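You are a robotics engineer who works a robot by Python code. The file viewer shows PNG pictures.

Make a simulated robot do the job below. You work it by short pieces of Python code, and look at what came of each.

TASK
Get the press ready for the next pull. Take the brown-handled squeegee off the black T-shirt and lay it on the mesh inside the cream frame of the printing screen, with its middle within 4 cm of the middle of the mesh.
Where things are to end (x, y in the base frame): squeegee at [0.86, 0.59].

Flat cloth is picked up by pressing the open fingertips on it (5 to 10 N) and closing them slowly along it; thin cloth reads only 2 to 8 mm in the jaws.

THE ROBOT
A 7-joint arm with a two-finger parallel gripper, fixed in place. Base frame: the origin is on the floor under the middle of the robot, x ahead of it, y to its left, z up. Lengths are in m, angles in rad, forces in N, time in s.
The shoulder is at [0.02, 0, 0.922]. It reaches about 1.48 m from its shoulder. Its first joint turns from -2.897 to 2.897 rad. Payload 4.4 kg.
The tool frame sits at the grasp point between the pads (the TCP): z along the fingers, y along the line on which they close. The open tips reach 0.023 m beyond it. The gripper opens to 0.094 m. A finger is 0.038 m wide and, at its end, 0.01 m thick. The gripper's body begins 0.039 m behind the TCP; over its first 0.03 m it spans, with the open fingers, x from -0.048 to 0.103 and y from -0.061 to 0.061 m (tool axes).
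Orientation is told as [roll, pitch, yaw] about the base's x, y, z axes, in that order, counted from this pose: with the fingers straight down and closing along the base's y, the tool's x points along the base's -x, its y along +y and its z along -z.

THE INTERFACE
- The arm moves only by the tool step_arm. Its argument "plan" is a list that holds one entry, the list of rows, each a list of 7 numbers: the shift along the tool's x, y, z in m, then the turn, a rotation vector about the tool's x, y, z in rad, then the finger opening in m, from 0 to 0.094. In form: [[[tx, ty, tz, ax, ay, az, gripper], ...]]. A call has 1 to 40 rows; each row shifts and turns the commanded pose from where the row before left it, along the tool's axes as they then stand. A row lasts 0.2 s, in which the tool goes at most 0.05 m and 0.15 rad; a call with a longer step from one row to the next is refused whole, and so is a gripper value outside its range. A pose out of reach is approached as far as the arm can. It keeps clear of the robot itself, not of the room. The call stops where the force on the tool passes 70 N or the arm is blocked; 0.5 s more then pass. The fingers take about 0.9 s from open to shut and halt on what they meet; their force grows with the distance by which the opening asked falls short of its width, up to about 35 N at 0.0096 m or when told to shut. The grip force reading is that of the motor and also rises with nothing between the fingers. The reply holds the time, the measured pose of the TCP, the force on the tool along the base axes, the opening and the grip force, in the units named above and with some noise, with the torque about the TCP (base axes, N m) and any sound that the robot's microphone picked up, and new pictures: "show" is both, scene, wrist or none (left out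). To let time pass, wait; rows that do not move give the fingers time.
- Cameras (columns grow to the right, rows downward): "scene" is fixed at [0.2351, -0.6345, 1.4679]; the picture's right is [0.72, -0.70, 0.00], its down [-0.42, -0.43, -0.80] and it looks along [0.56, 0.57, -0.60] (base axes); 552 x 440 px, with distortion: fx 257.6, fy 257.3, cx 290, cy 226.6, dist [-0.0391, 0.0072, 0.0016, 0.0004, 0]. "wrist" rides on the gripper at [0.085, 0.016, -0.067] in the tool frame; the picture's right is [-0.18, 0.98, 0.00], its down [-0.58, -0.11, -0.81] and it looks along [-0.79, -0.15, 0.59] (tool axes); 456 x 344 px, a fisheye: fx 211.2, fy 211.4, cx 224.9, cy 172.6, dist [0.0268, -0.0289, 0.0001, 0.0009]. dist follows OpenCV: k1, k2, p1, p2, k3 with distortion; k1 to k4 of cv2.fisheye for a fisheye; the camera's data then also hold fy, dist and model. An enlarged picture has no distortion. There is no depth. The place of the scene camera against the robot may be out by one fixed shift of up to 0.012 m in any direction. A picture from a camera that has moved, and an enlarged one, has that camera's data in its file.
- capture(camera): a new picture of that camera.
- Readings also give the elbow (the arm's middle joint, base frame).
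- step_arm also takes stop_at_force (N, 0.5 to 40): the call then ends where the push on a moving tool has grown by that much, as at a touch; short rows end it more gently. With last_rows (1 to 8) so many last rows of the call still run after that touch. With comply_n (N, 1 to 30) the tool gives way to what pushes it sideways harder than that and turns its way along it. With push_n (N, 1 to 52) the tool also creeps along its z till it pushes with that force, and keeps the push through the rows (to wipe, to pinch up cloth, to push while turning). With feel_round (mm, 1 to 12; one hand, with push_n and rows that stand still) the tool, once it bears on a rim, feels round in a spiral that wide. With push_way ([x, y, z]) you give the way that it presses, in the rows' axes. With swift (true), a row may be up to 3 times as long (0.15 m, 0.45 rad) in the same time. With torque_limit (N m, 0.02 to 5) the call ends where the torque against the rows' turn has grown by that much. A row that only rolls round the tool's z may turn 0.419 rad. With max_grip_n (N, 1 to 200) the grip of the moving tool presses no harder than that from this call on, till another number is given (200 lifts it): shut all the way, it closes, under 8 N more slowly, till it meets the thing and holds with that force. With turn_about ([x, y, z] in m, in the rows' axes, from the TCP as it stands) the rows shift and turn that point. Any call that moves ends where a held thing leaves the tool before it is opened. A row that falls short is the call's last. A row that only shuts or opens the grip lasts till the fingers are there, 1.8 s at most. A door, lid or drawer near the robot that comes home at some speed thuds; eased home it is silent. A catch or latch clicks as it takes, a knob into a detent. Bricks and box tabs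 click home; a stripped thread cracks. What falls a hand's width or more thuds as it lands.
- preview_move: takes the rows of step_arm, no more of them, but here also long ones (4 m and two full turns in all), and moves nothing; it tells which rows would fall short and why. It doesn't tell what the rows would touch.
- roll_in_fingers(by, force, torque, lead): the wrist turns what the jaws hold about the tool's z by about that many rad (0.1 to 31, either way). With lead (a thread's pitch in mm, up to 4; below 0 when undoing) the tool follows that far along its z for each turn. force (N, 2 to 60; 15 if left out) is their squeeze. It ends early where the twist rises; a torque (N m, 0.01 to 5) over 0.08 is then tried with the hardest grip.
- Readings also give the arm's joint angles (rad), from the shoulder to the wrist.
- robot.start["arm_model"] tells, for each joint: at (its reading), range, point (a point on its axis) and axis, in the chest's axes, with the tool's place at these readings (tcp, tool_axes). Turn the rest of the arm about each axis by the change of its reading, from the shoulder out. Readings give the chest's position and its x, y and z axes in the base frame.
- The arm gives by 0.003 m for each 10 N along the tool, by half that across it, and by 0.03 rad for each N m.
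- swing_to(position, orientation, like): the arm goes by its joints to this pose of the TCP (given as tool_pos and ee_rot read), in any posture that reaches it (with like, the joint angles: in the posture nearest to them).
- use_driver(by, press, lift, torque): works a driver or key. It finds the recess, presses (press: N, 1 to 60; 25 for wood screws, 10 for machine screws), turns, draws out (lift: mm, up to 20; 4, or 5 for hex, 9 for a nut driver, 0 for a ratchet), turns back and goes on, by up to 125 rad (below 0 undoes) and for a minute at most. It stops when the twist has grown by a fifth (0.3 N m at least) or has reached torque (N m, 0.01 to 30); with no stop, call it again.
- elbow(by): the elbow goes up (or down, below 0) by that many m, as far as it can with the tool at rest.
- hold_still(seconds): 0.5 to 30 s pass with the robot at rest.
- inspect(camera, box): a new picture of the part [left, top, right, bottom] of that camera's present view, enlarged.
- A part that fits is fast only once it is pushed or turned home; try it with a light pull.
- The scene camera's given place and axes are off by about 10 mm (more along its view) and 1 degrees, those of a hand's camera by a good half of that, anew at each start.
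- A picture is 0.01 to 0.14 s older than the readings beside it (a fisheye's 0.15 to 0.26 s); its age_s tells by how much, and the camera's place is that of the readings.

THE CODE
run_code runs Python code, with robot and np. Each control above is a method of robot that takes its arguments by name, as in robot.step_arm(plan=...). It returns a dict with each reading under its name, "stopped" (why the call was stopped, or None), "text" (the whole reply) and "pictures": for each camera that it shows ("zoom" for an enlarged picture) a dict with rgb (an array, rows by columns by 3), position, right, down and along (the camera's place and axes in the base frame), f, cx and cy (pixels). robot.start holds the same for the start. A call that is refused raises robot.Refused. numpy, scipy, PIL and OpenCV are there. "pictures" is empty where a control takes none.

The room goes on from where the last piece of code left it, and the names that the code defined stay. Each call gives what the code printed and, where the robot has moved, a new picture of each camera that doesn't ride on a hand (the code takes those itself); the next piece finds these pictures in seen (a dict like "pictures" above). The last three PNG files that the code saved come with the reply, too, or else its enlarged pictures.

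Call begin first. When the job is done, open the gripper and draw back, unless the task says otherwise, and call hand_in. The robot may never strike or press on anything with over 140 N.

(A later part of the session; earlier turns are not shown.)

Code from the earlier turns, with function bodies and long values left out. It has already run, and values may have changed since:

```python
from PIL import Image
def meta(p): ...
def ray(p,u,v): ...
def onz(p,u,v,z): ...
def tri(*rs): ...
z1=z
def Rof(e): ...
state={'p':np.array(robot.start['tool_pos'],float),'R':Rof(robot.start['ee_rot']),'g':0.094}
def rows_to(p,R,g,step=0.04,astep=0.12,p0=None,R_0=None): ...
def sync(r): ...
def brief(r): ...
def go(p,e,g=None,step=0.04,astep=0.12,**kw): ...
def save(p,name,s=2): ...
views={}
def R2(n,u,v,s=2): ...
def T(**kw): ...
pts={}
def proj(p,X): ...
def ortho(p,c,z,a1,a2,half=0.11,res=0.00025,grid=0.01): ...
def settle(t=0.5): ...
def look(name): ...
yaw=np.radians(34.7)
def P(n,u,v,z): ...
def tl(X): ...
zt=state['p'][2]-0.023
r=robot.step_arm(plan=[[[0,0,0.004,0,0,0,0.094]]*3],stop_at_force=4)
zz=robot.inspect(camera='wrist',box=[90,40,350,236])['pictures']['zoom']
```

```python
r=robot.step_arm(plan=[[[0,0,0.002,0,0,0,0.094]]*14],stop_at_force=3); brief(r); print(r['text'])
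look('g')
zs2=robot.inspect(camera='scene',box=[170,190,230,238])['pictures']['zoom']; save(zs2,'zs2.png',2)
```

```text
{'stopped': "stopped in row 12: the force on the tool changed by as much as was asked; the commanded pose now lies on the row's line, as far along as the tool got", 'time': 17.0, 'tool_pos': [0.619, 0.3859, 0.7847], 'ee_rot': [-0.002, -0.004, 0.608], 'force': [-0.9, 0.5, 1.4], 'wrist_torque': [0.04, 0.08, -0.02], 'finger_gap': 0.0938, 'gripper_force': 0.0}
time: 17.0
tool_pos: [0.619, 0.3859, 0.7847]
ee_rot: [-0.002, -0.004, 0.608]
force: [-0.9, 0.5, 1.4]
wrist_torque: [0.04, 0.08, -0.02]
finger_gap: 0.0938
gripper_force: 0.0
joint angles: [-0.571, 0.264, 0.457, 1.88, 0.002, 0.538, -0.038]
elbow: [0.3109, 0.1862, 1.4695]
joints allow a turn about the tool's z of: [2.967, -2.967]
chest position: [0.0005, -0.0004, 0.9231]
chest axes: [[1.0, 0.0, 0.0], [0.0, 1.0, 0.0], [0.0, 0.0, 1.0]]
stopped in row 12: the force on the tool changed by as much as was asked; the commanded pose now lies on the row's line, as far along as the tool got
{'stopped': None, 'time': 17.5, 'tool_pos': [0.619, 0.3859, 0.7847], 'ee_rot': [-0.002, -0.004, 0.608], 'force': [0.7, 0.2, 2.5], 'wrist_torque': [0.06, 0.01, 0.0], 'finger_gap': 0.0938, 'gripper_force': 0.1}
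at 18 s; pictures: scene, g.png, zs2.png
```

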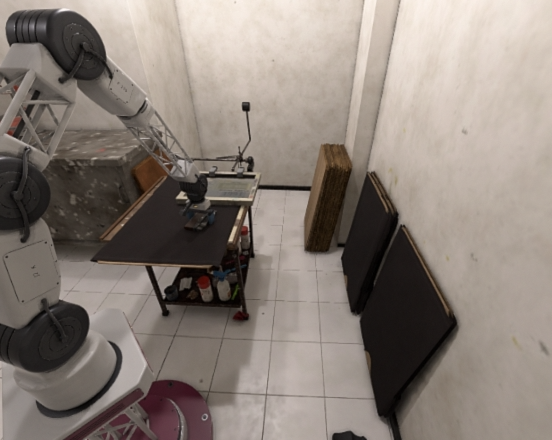

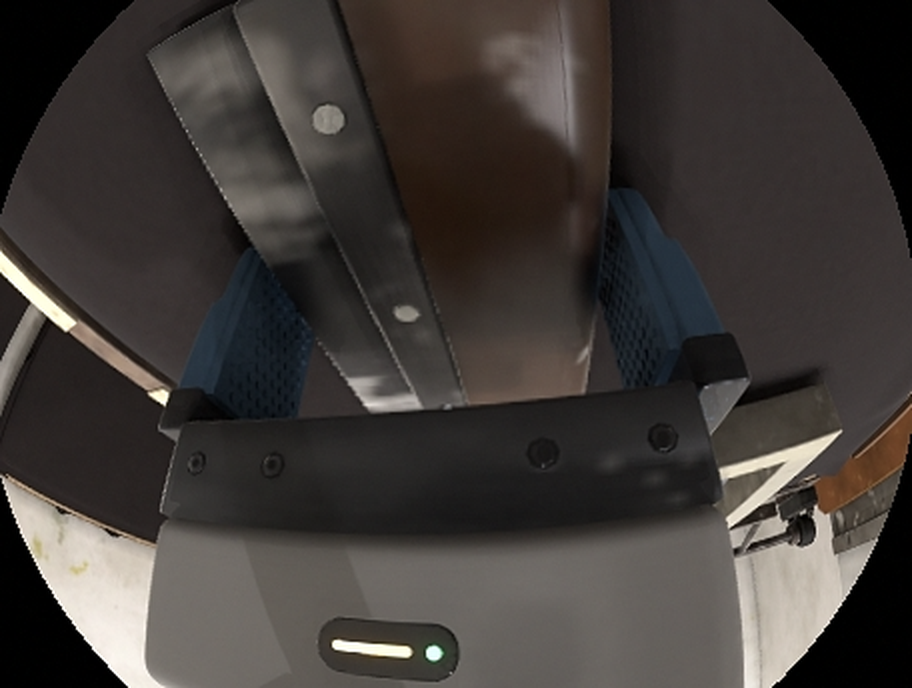

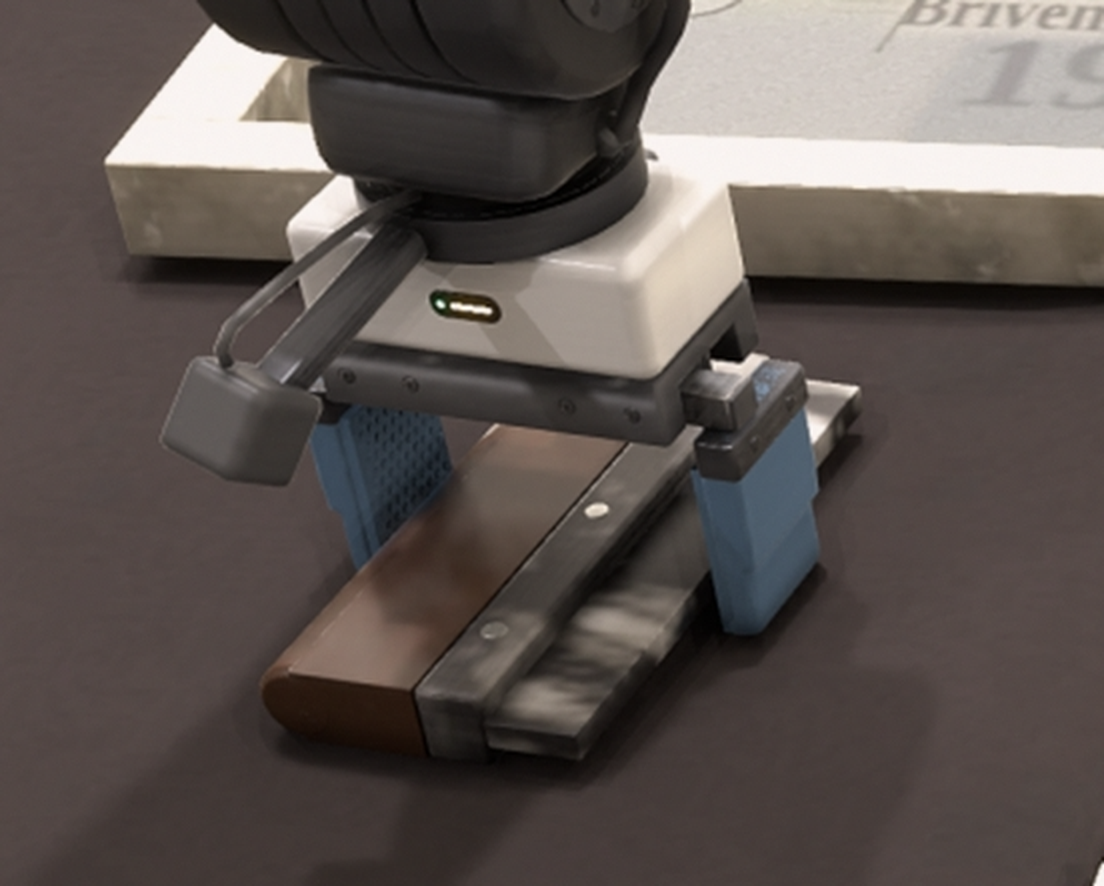

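```python
r=robot.step_arm(plan=[[[0,0,-0.002,0,0,0,0.094],[0,0,0,0,0,0,0.094]]]); brief(r)
r0=settle(1.0)
r=robot.step_arm(plan=[[[0,0,0,0,0,0,0.0]]*3],max_grip_n=28); brief(r)
state['g']=0.0
rg=settle(1.0)
zgrip=state['p'][2]
r=robot.step_arm(plan=[[[0,0,-0.004,0,0,0,0.0]]*6]); brief(r)
rl=settle(1.5)
look('h')
zs2=robot.inspect(camera='scene',box=[170,190,230,238])['pictures']['zoom']; save(zs2,'zs2.png',2)
```

```text
{'stopped': None, 'time': 18.0, 'tool_pos': [0.6204, 0.3845, 0.7851], 'ee_rot': [-0.002, -0.004, 0.608], 'force': [0.4, -0.1, -0.5], 'wrist_torque': [-0.01, 0.0, 0.0], 'finger_gap': 0.0938, 'gripper_force': 0.0}
{'stopped': None, 'time': 19.0, 'tool_pos': [0.6204, 0.3846, 0.7851], 'ee_rot': [-0.002, -0.004, 0.608], 'force': [-0.3, 0.2, 0.4], 'wrist_torque': [0.01, 0.01, 0.01], 'finger_gap': 0.0938, 'gripper_force': 0.0}
{'stopped': None, 'time': 20.6, 'tool_pos': [0.6203, 0.3847, 0.7851], 'ee_rot': [0.0, -0.003, 0.61], 'force': [0.4, 0.2, 0.2], 'wrist_torque': [0.01, 0.01, 0.02], 'finger_gap': 0.0873, 'gripper_force': 27.6}
{'stopped': None, 'time': 21.6, 'tool_pos': [0.6203, 0.3847, 0.7851], 'ee_rot': [0.0, -0.003, 0.61], 'force': [-0.2, 0.5, 0.1], 'wrist_torque': [0.01, -0.01, 0.02], 'finger_gap': 0.0873, 'gripper_force': 27.1}
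{'stopped': None, 'time': 23.1, 'tool_pos': [0.6198, 0.3853, 0.8088], 'ee_rot': [0.001, -0.004, 0.608], 'force': [-0.4, 0.1, -2.2], 'wrist_torque': [-0.01, 0.01, 0.03], 'finger_gap': 0.0873, 'gripper_force': 26.7}
{'stopped': None, 'time': 24.6, 'tool_pos': [0.6198, 0.3853, 0.8084], 'ee_rot': [0.001, -0.004, 0.608], 'force': [0.0, 0.0, -2.5], 'wrist_torque': [-0.02, -0.03, -0.01], 'finger_gap': 0.0873, 'gripper_force': 27.0}
{'stopped': None, 'time': 25.1, 'tool_pos': [0.6199, 0.3853, 0.8085], 'ee_rot': [0.001, -0.004, 0.608], 'force': [-0.6, 0.0, -1.9], 'wrist_torque': [-0.02, 0.03, -0.02], 'finger_gap': 0.0873, 'gripper_force': 26.8}
at 25 s; pictures: scene, h.png, zs2.png
```

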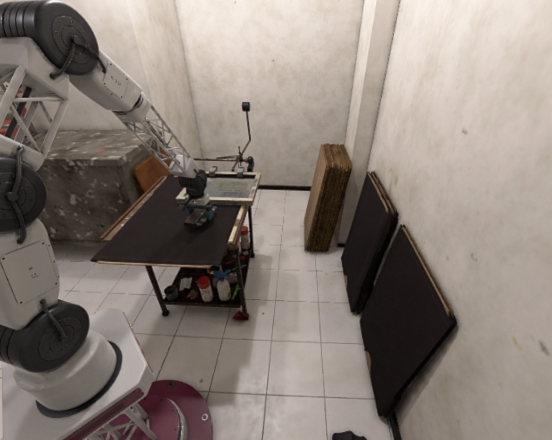

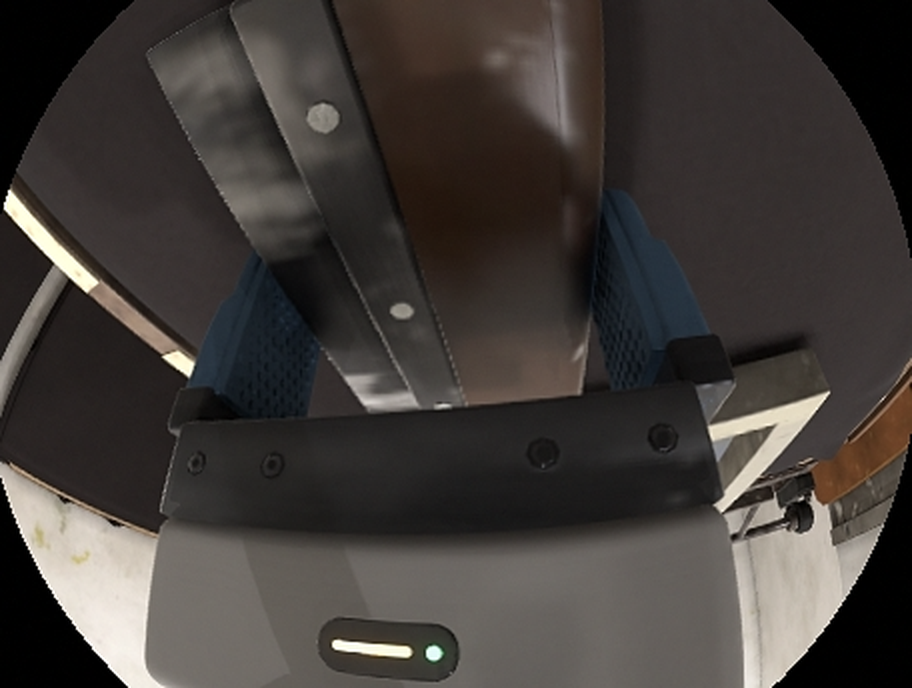

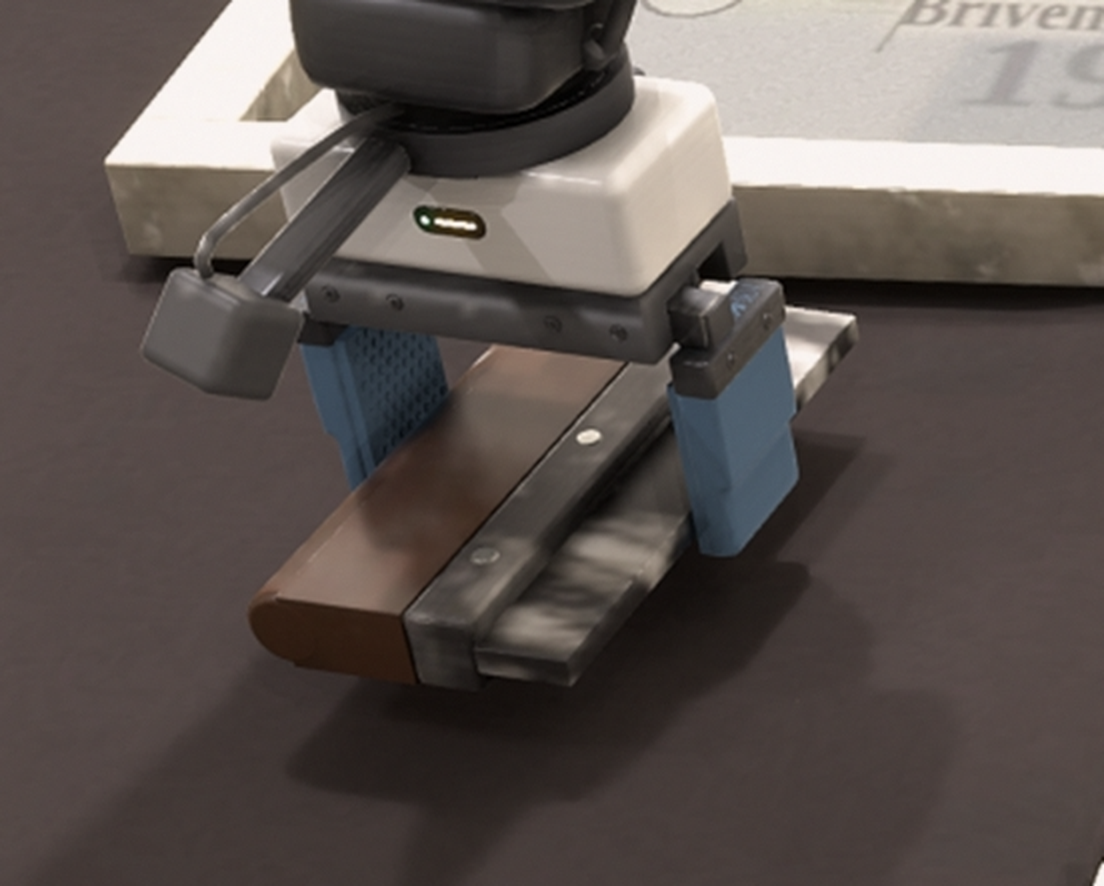

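```python
go([0.62,0.385,0.90],[0,0,yaw],step=0.02); look('i')
x,e=T(w1=(750,219),d=(787,297),e=(828,381),f=(830,400),c=(831,347),h=(830,392)); print('corner',x.round(4),e)
zc=x[2]
outer=[(91,594),(329,293),(1026,313),(936,620)]
inner=[(171,567),(362,316),(973,335),(891,591)]
for zq in [zc,0.80]:
    O=np.array([P('zf',*uv,zq) for uv in outer]); I=np.array([P('zf',*uv,zq) for uv in inner])
    print(zq,O.round(3),I.round(3),O.mean(0).round(3),I.mean(0).round(3),sep='\n')
    print([round(float(np.linalg.norm(I[i]-I[(i+1)%4])),3) for i in range(4)],[round(float(np.degrees(np.arctan2(*(O[(i+1)%4]-O[i])[1::-1]))),1) for i in range(4)])
```

```text
{'stopped': None, 'time': 26.5, 'tool_pos': [0.6195, 0.3827, 0.9024], 'ee_rot': [0.001, -0.004, 0.608], 'force': [1.1, -0.3, -2.4], 'wrist_torque': [0.0, -0.04, 0.01], 'finger_gap': 0.0873, 'gripper_force': 27.0}
{'stopped': None, 'time': 27.0, 'tool_pos': [0.6195, 0.3828, 0.902], 'ee_rot': [0.001, -0.004, 0.608], 'force': [-0.4, 0.5, -1.9], 'wrist_torque': [-0.01, -0.01, 0.02], 'finger_gap': 0.0873, 'gripper_force': 26.6}
corner [0.5925 0.6005 0.7981] [0.0021 0.0007 0.0009 0.0003 0.0012 0.0009]
0.798066826537111
[[0.6   0.583 0.798]
 [0.84  0.808 0.798]
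 [1.105 0.516 0.798]
 [0.87  0.29  0.798]]
[[0.639 0.581 0.798]
 [0.839 0.768 0.798]
 [1.067 0.515 0.798]
 [0.87  0.326 0.798]]
[0.854 0.55  0.798]
[0.854 0.547 0.798]
[0.274, 0.341, 0.272, 0.345] [43.2, -47.8, -136.1, 132.6]
0.8
[[0.599 0.58  0.8  ]
 [0.839 0.804 0.8  ]
 [1.102 0.513 0.8  ]
 [0.868 0.288 0.8  ]]
[[0.637 0.577 0.8  ]
 [0.837 0.764 0.8  ]
 [1.064 0.512 0.8  ]
 [0.869 0.323 0.8  ]]
[0.852 0.546 0.8  ]
[0.852 0.544 0.8  ]
[0.274, 0.34, 0.272, 0.344] [43.2, -47.8, -136.1, 132.6]
at 27 s; pictures: scene, i.png
```

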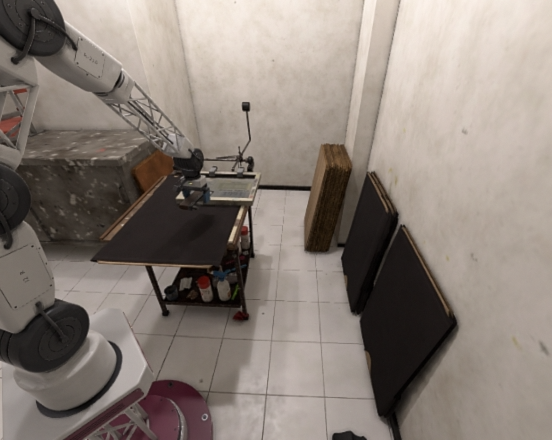

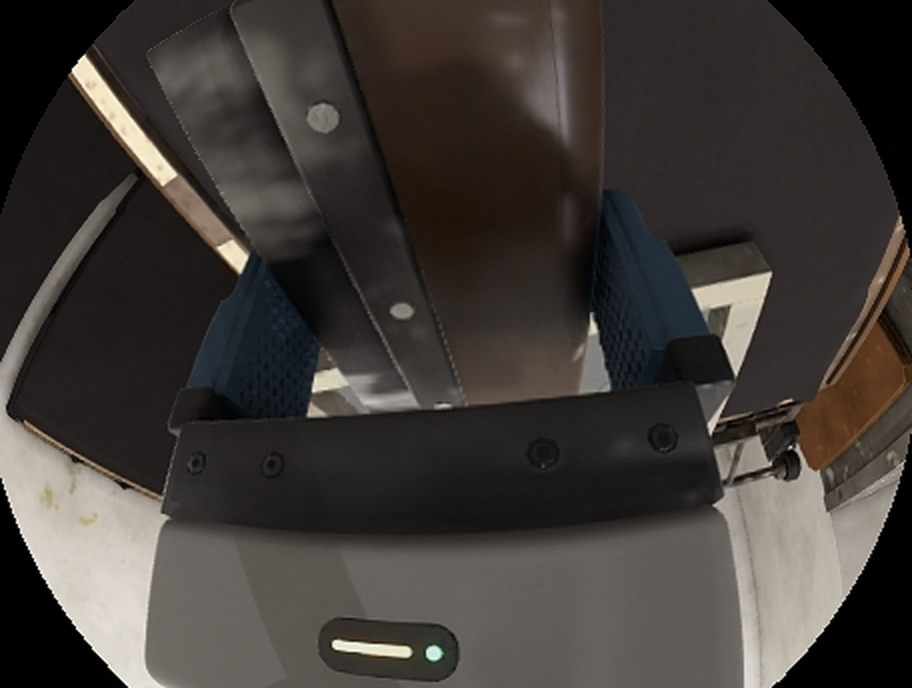

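```python
yaw2=np.radians(43.5)
print(robot.preview_move(plan=[rows_to([0.86,0.59,0.93],Rof([0,0,yaw2]),0.0)])['text'])
go([0.75,0.485,0.96],[0,0,yaw2],step=0.02); look('j')
go([0.86,0.59,0.96],[0,0,yaw2],step=0.02); look('k')
zf2=robot.inspect(camera='scene',box=[168,130,268,210])['pictures']['zoom']; save(zf2,'zf2.png',2)
```

```text
every row is in reach
{'stopped': None, 'time': 29.3, 'tool_pos': [0.7528, 0.4866, 0.9577], 'ee_rot': [0.0, 0.008, 0.751], 'force': [0.0, -0.5, -2.8], 'wrist_torque': [-0.01, -0.02, 0.04], 'finger_gap': 0.0873, 'gripper_force': 26.9}
{'stopped': None, 'time': 29.8, 'tool_pos': [0.7527, 0.4865, 0.9575], 'ee_rot': [0.0, 0.008, 0.751], 'force': [-0.6, -0.1, -1.8], 'wrist_torque': [-0.03, -0.02, -0.03], 'finger_gap': 0.0873, 'gripper_force': 26.8}
{'stopped': None, 'time': 31.8, 'tool_pos': [0.8587, 0.5909, 0.9604], 'ee_rot': [0.0, 0.0, 0.761], 'force': [0.9, -0.3, -2.2], 'wrist_torque': [0.0, -0.02, 0.02], 'finger_gap': 0.0873, 'gripper_force': 26.9}
{'stopped': None, 'time': 32.3, 'tool_pos': [0.8585, 0.5908, 0.96], 'ee_rot': [0.0, -0.002, 0.761], 'force': [-0.4, -0.3, -2.3], 'wrist_torque': [0.02, -0.02, 0.0], 'finger_gap': 0.0873, 'gripper_force': 26.7}
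at 32 s; pictures: scene, j.png, k.png, zf2.png
```

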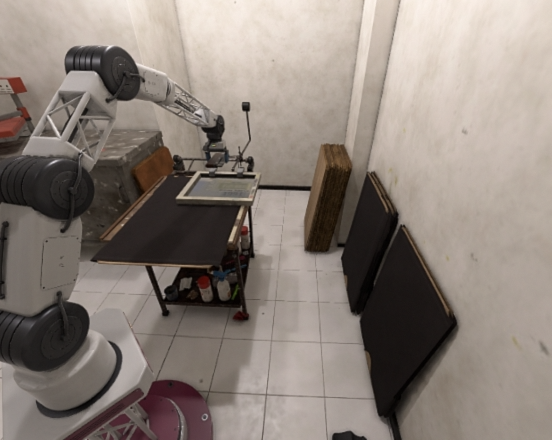

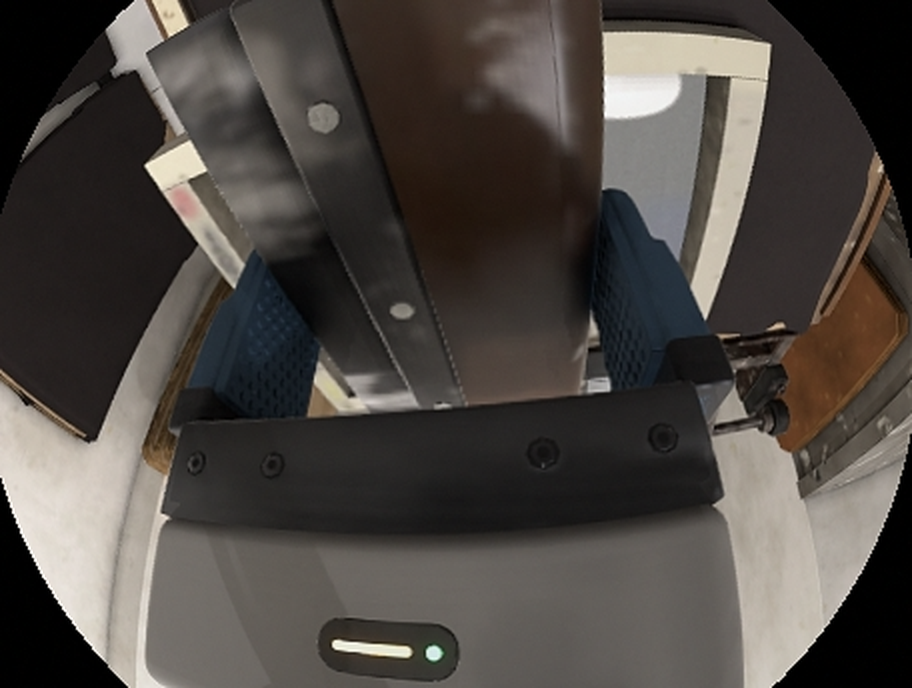

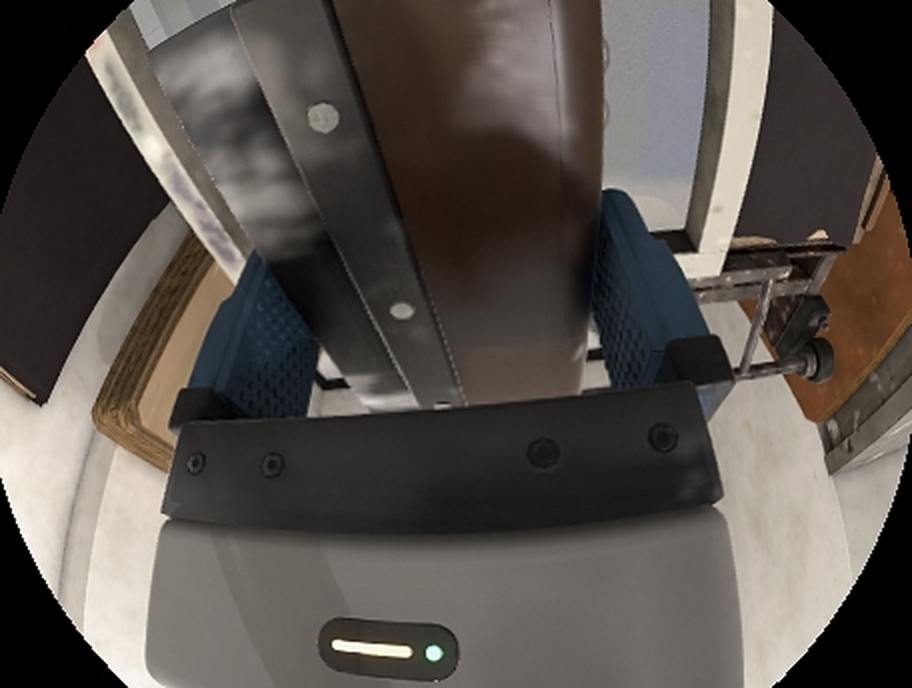

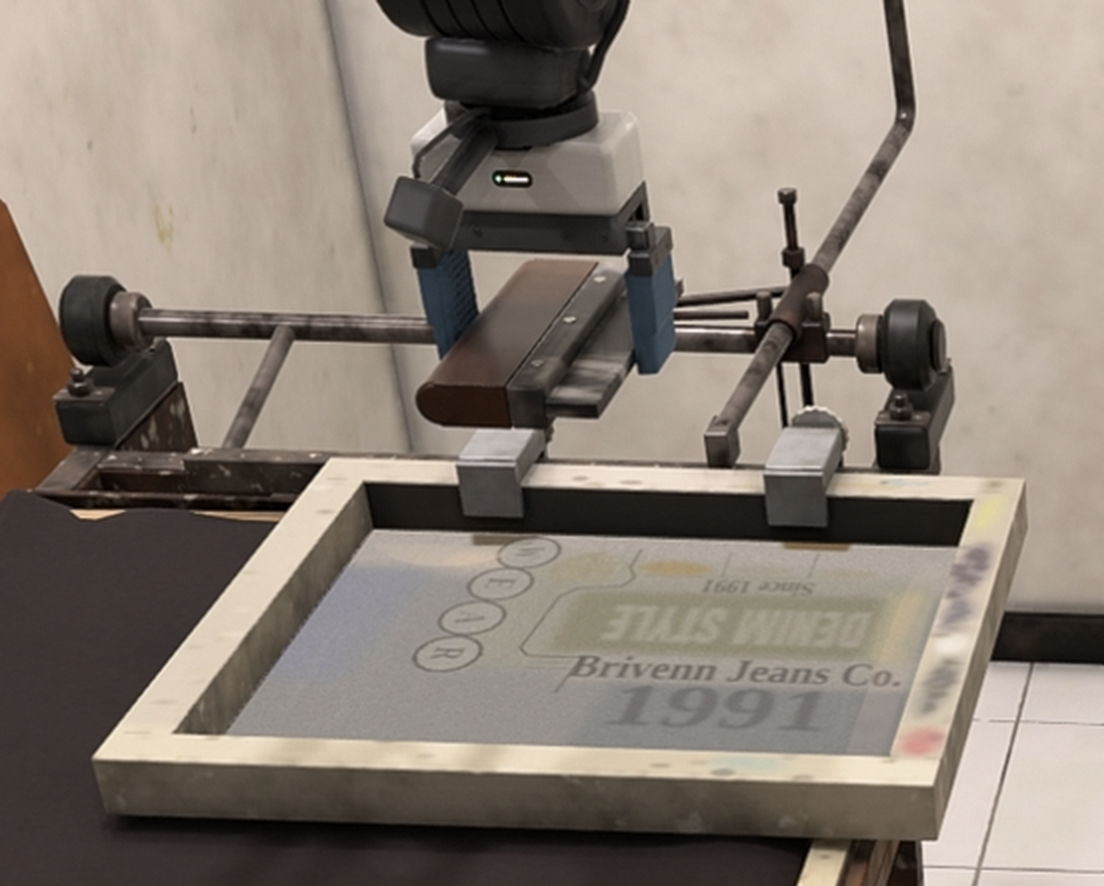

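```python
x,e=T(w1=(750,219),d=(787,297),e=(828,381),f=(830,400),c=(831,347),h=(830,392),i=(772,273),j=(771,43)); print('near-left outer',x.round(4),e)
for zq in [0.798,0.803]:
    NL=P('j',771,43,zq); NR=P('j',145,165,zq); FL=P('k',721,274,zq)
    nl=P('j',731,77,zq); nr=P('j',187,180,zq); fl=P('k',697,252,zq)
    print(zq,'outer',NL.round(3),NR.round(3),FL.round(3),'mid',((NR+FL)/2).round(3),np.linalg.norm(NL-NR).round(3),np.linalg.norm(NL-FL).round(3))
    print('inner',nl.round(3),nr.round(3),fl.round(3),'mid',((nr+fl)/2).round(3))
print(T(w1=(311,347),j=(145,165)))
print('mesh corner',[P('k',686,230,q).round(3) for q in (0.765,0.77,0.775)])
```

```text
near-left outer [0.593  0.6033 0.7969] [0.0024 0.0005 0.0009 0.0002 0.0012 0.0011 0.0005 0.0012]
0.798 outer [0.593 0.604 0.798] [0.876 0.322 0.798] [0.838 0.851 0.798] mid [0.857 0.586 0.798] 0.4 0.348
inner [0.632 0.602 0.798] [0.876 0.357 0.798] [0.84  0.809 0.798] mid [0.858 0.583 0.798]
0.803 outer [0.595 0.6   0.803] [0.872 0.325 0.803] [0.837 0.844 0.803] mid [0.855 0.584 0.803] 0.391 0.344
inner [0.633 0.599 0.803] [0.872 0.359 0.803] [0.839 0.803 0.803] mid [0.855 0.581 0.803]
(array([0.86093801, 0.33241059, 0.81109729]), array([0.0038, 0.0038]))
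mesh corner [array([0.84 , 0.816, 0.765]), array([0.839, 0.811, 0.77 ]), array([0.838, 0.806, 0.775])]
at 32 s; pictures: none, as the robot has not moved
```

```python
go([0.859,0.587,0.825],[0,0,yaw2],step=0.015); settle()
go([0.859,0.587,0.812],[0,0,yaw2],step=0.004,stop_at_force=3); settle(1.0)
r=robot.step_arm(plan=[[[0,0,0.0012,0,0,0,0.0]]*26],stop_at_force=2.5); brief(r)
settle(1.0)
look('l')
zf3=robot.inspect(camera='scene',box=[185,155,255,211])['pictures']['zoom']; save(zf3,'zf3.png',2)
```

```text
{'stopped': None, 'time': 34.6, 'tool_pos': [0.8579, 0.5872, 0.8252], 'ee_rot': [0.0, 0.0, 0.761], 'force': [-0.9, -0.3, -2.3], 'wrist_torque': [-0.03, -0.03, 0.02], 'finger_gap': 0.0873, 'gripper_force': 26.9}
{'stopped': None, 'time': 35.1, 'tool_pos': [0.8579, 0.5872, 0.8255], 'ee_rot': [0.0, -0.002, 0.761], 'force': [-1.0, 0.2, -2.4], 'wrist_torque': [0.0, -0.01, 0.02], 'finger_gap': 0.0873, 'gripper_force': 27.1}
{'stopped': None, 'time': 36.2, 'tool_pos': [0.8581, 0.5881, 0.8093], 'ee_rot': [0.0, -0.002, 0.761], 'force': [-0.4, 0.1, -2.0], 'wrist_torque': [0.01, -0.02, -0.03], 'finger_gap': 0.0873, 'gripper_force': 27.1}
{'stopped': None, 'time': 37.2, 'tool_pos': [0.8581, 0.5881, 0.8097], 'ee_rot': [0.0, -0.002, 0.761], 'force': [0.1, 0.9, -2.2], 'wrist_torque': [0.01, -0.02, 0.0], 'finger_gap': 0.0873, 'gripper_force': 26.7}
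{'stopped': "stopped in row 16: the force on the tool changed by as much as was asked; the commanded pose now lies on the row's line, as far along as the tool got", 'time': 41.0, 'tool_pos': [0.8586, 0.5869, 0.7967], 'ee_rot': [0.0, 0.0, 0.761], 'force': [0.6, -0.1, -1.0], 'wrist_torque': [-0.06, 0.03, -0.03], 'finger_gap': 0.0873, 'gripper_force': 26.8}
{'stopped': None, 'time': 42.0, 'tool_pos': [0.8575, 0.5876, 0.7941], 'ee_rot': [-0.002, 0.002, 0.761], 'force': [0.9, -0.3, 0.2], 'wrist_torque': [-0.09, 0.02, -0.01], 'finger_gap': 0.0873, 'gripper_force': 26.8}
{'stopped': None, 'time': 42.5, 'tool_pos': [0.8575, 0.5876, 0.7941], 'ee_rot': [-0.002, 0.002, 0.761], 'force': [1.3, 0.2, -1.2], 'wrist_torque': [-0.09, 0.02, 0.02], 'finger_gap': 0.0873, 'gripper_force': 27.0}
at 42 s; pictures: scene, l.png, zf3.png
```

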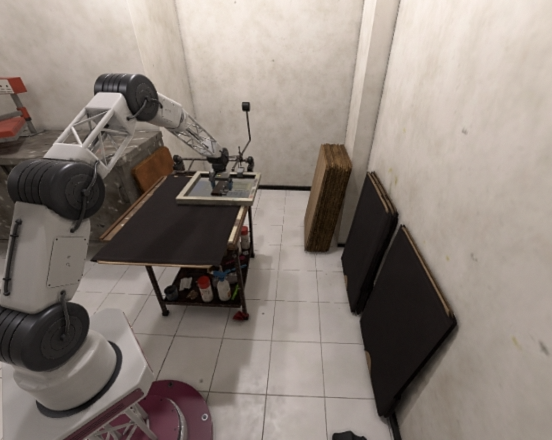

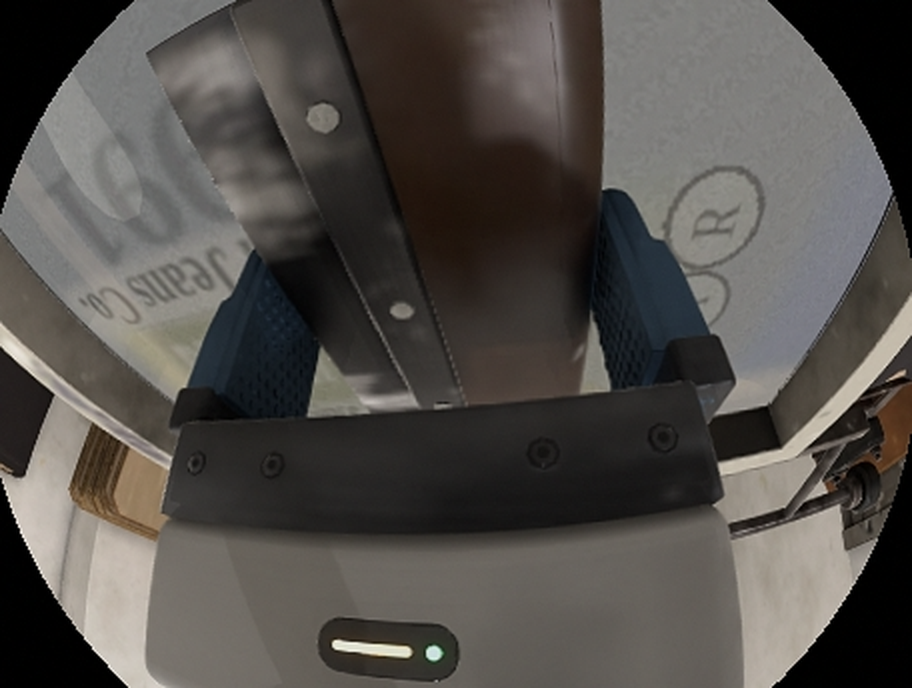

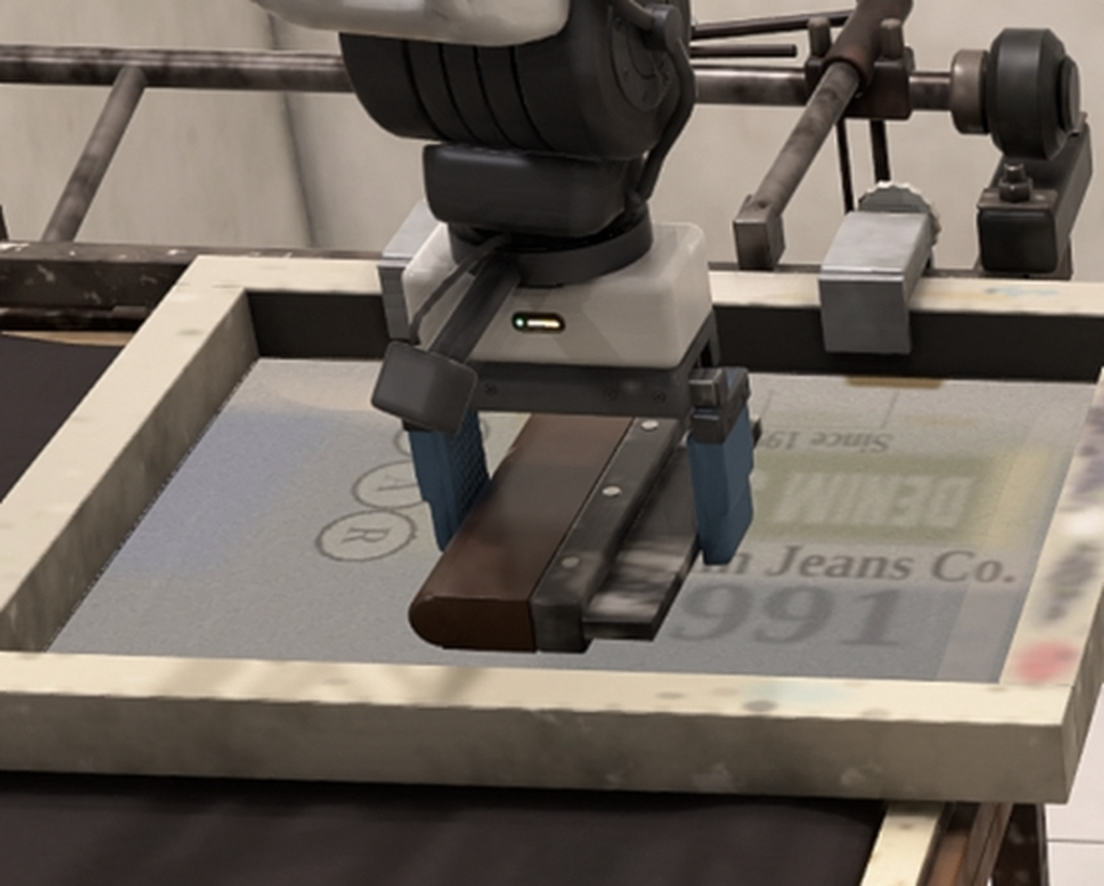

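```python
settle(1.5)
r=robot.step_arm(plan=[[[0,0,0,0,0,0,0.094]]*3]); brief(r); state['g']=0.094; print(r['text'].splitlines()[-1])
look('m')
r=robot.step_arm(plan=[[[0,0,-0.002,0,0,0,0.094]]*14],stop_at_force=4); brief(r)
look('n')
zf3=robot.inspect(camera='scene',box=[185,155,255,211])['pictures']['zoom']; save(zf3,'zf3.png',2)
```

```text
{'stopped': None, 'time': 44.0, 'tool_pos': [0.8574, 0.5876, 0.7941], 'ee_rot': [-0.002, 0.002, 0.761], 'force': [0.5, 0.1, -1.5], 'wrist_torque': [-0.1, 0.05, 0.03], 'finger_gap': 0.0873, 'gripper_force': 27.1}
{'stopped': None, 'time': 45.0, 'tool_pos': [0.8576, 0.5875, 0.7941], 'ee_rot': [0.007, 0.001, 0.762], 'force': [0.1, -1.0, 0.2], 'wrist_torque': [-0.02, 0.0, 0.02], 'finger_gap': 0.0939, 'gripper_force': 0.1}
chest axes: [[1.0, 0.0, 0.0], [0.0, 1.0, 0.0], [0.0, 0.0, 1.0]]
{'stopped': None, 'time': 45.5, 'tool_pos': [0.8576, 0.5875, 0.7941], 'ee_rot': [0.007, 0.001, 0.762], 'force': [0.8, 0.0, 0.4], 'wrist_torque': [0.0, -0.01, 0.03], 'finger_gap': 0.0939, 'gripper_force': 0.0}
{'stopped': None, 'time': 48.6, 'tool_pos': [0.8585, 0.5871, 0.8258], 'ee_rot': [0.007, 0.001, 0.762], 'force': [0.6, 0.7, 0.5], 'wrist_torque': [0.0, -0.03, -0.03], 'finger_gap': 0.0939, 'gripper_force': 0.1}
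{'stopped': None, 'time': 49.1, 'tool_pos': [0.8584, 0.5871, 0.8255], 'ee_rot': [0.007, 0.001, 0.762], 'force': [0.3, 0.4, 0.9], 'wrist_torque': [-0.04, -0.03, 0.01], 'finger_gap': 0.0939, 'gripper_force': 0.0}
at 49 s; pictures: scene, m.png, n.png, zf3.png
```

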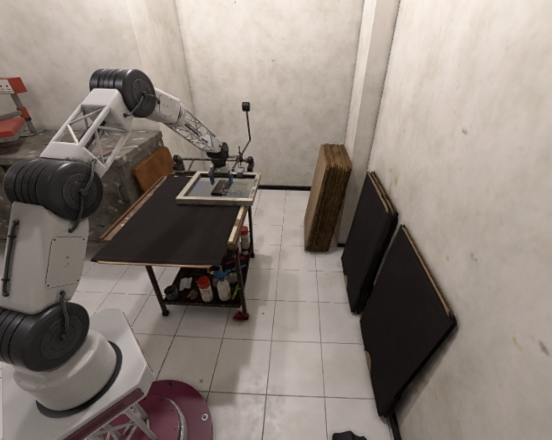

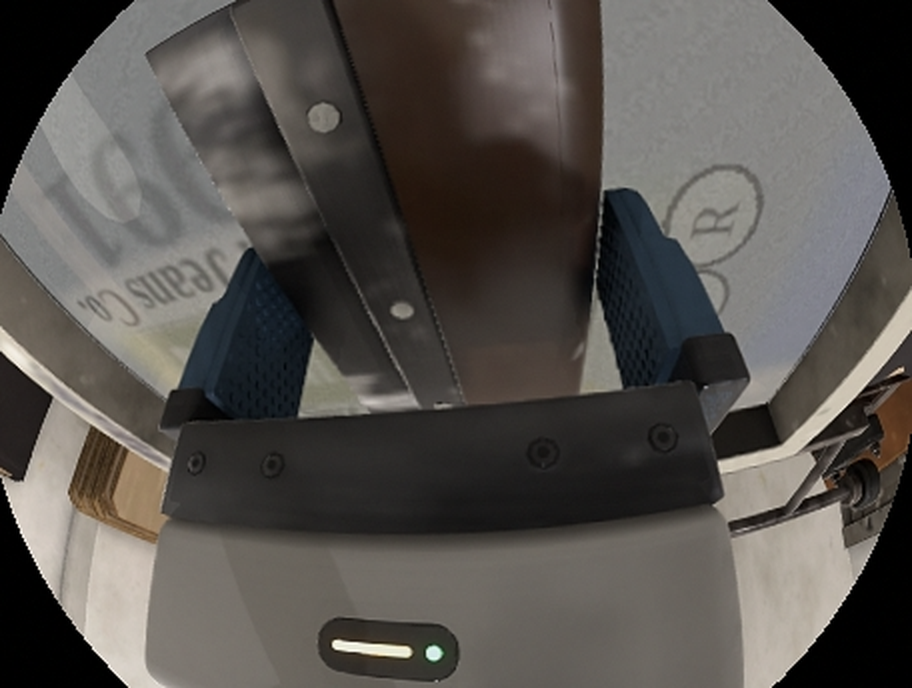

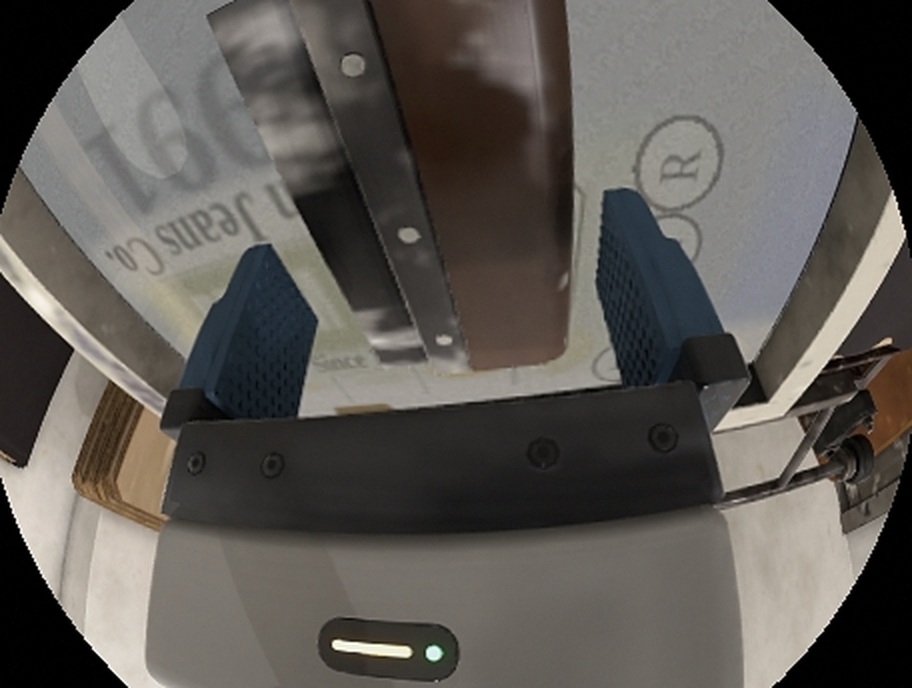

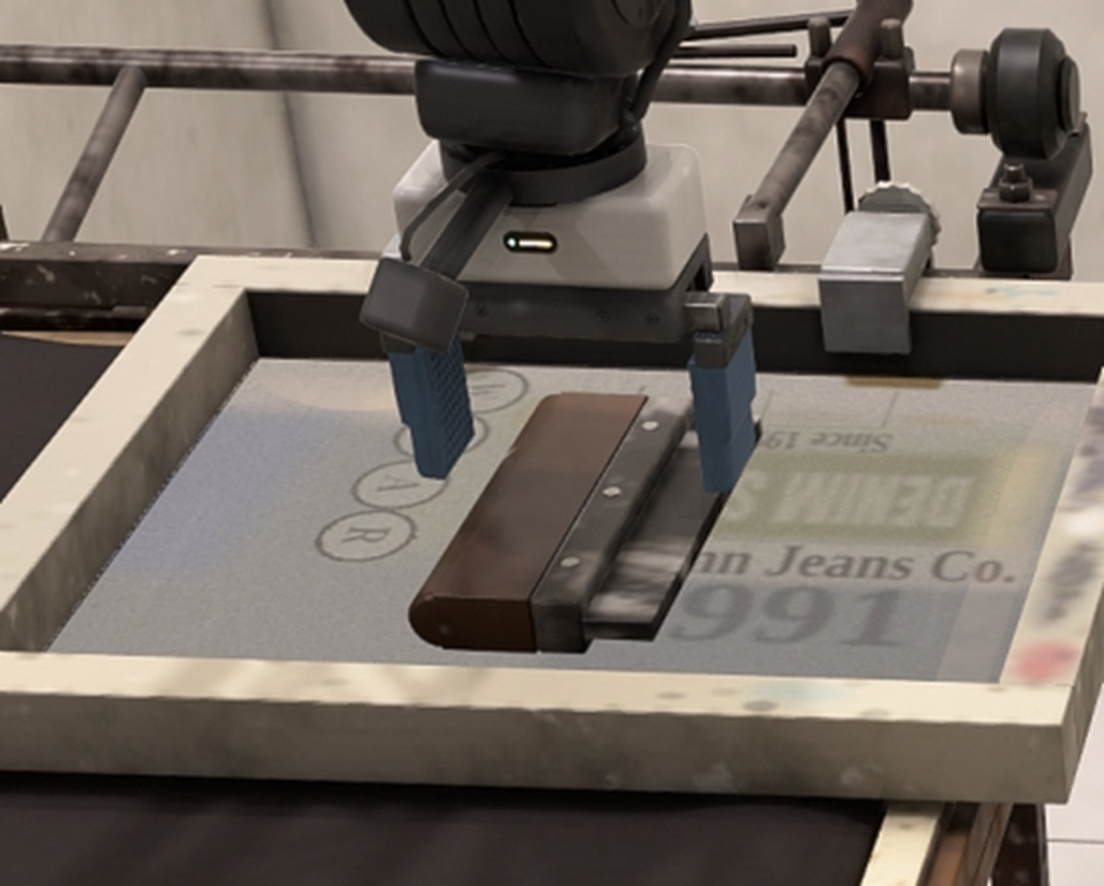

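```python
go([0.858,0.587,0.93],[0,0,yaw2],step=0.03)
go([0.72,0.455,1.03],[0,0,yaw2],step=0.03); look('o')
a1=np.array([np.cos(yaw2),np.sin(yaw2),0]); a2=np.array([-np.sin(yaw2),np.cos(yaw2),0])
Image.fromarray(ortho(views['o'],[0.86,0.59],0.785,a1,a2,half=0.24,res=0.0005,grid=0.04)).save('top.png')
go([0.55,0.45,1.05],[0,0,yaw2],step=0.03); settle(2)
ze=robot.inspect(camera='scene',box=[140,140,280,270])['pictures']['zoom']
Image.fromarray(np.hstack([z1['rgb'],ze['rgb']])).save('cmp.png')
```

```text
{'stopped': None, 'time': 50.4, 'tool_pos': [0.8582, 0.5878, 0.9281], 'ee_rot': [-0.002, 0.002, 0.762], 'force': [0.0, -0.5, -0.6], 'wrist_torque': [0.01, 0.0, 0.03], 'finger_gap': 0.0939, 'gripper_force': 0.1}
{'stopped': None, 'time': 52.4, 'tool_pos': [0.7204, 0.4544, 1.0313], 'ee_rot': [-0.002, 0.0, 0.762], 'force': [-0.1, 0.6, -0.2], 'wrist_torque': [0.02, 0.02, 0.03], 'finger_gap': 0.0939, 'gripper_force': 0.1}
{'stopped': None, 'time': 52.9, 'tool_pos': [0.7207, 0.4545, 1.0313], 'ee_rot': [-0.002, 0.002, 0.762], 'force': [-0.4, -0.3, -0.3], 'wrist_torque': [-0.04, 0.0, 0.01], 'finger_gap': 0.0939, 'gripper_force': 0.0}
{'stopped': None, 'time': 54.4, 'tool_pos': [0.5478, 0.4512, 1.0468], 'ee_rot': [-0.006, -0.003, 0.756], 'force': [-0.2, -0.7, 0.0], 'wrist_torque': [-0.02, 0.02, 0.02], 'finger_gap': 0.0939, 'gripper_force': 0.0}
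{'stopped': None, 'time': 56.4, 'tool_pos': [0.5481, 0.4512, 1.0469], 'ee_rot': [-0.005, -0.001, 0.756], 'force': [0.0, 0.2, 0.1], 'wrist_torque': [0.01, -0.06, -0.03], 'finger_gap': 0.0939, 'gripper_force': 0.1}
at 56 s; pictures: scene, o.png, top.png, cmp.png
```

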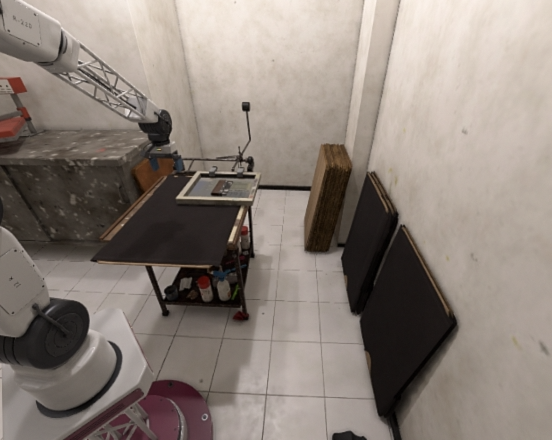

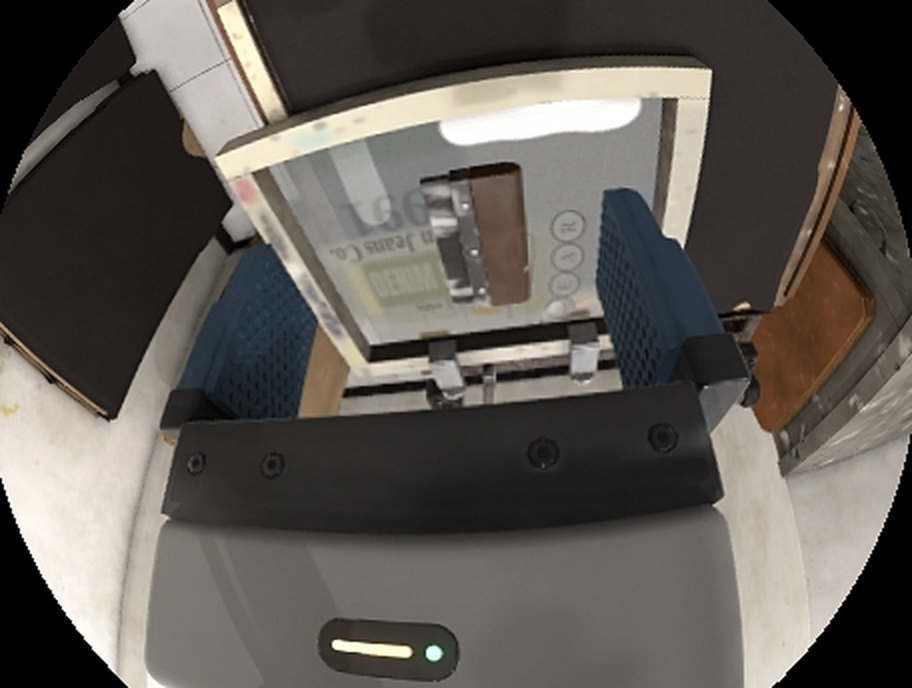

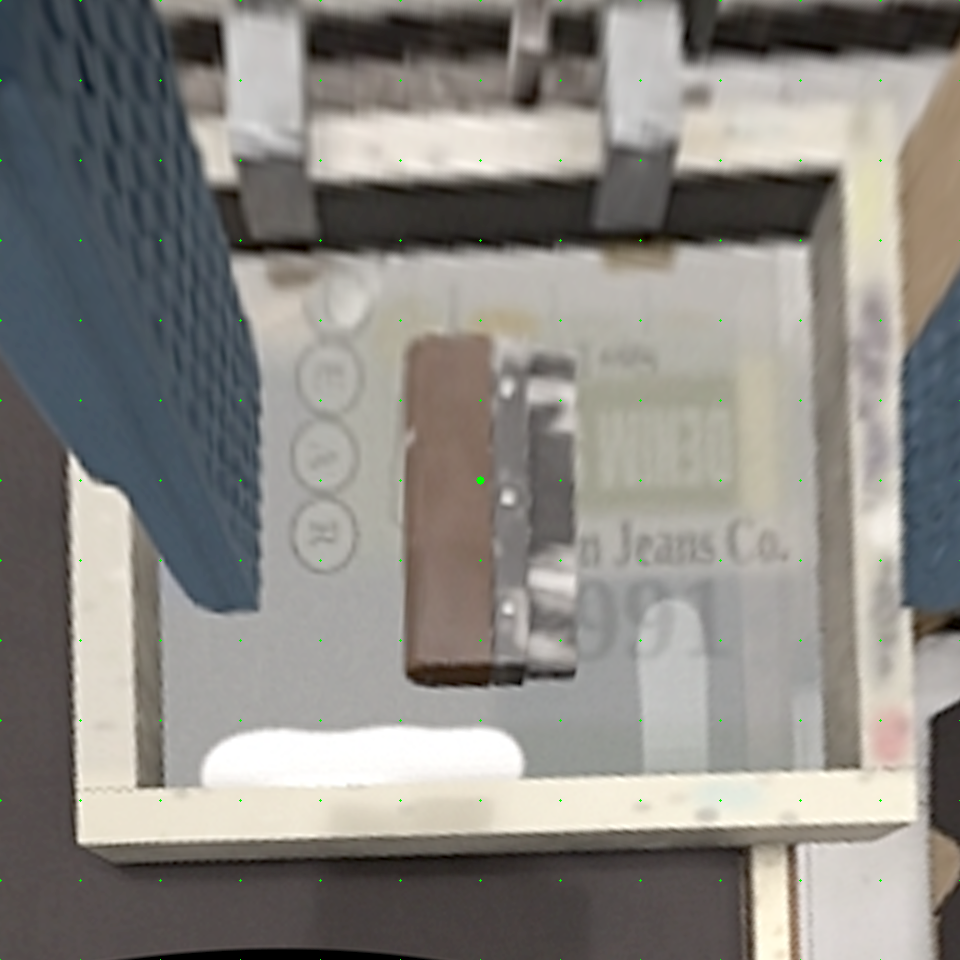

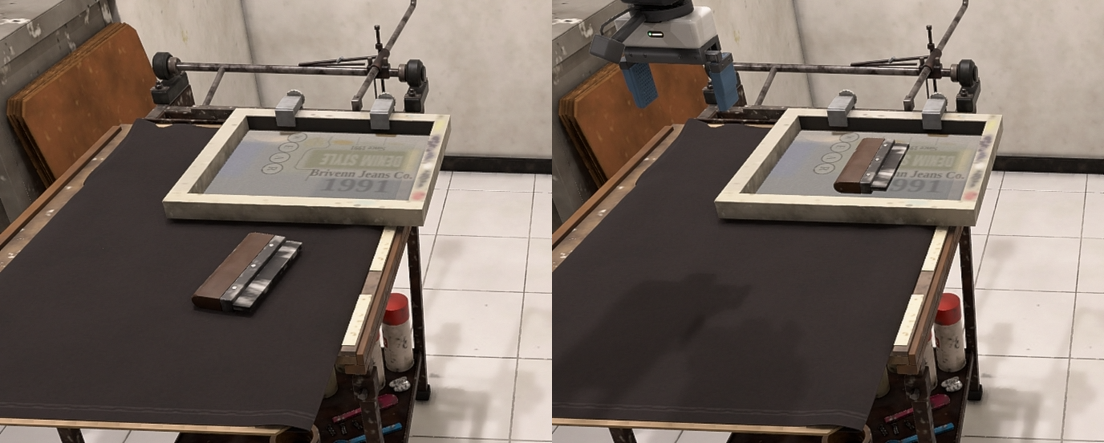

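Request:
hand_in()

```text
Handed in.
```

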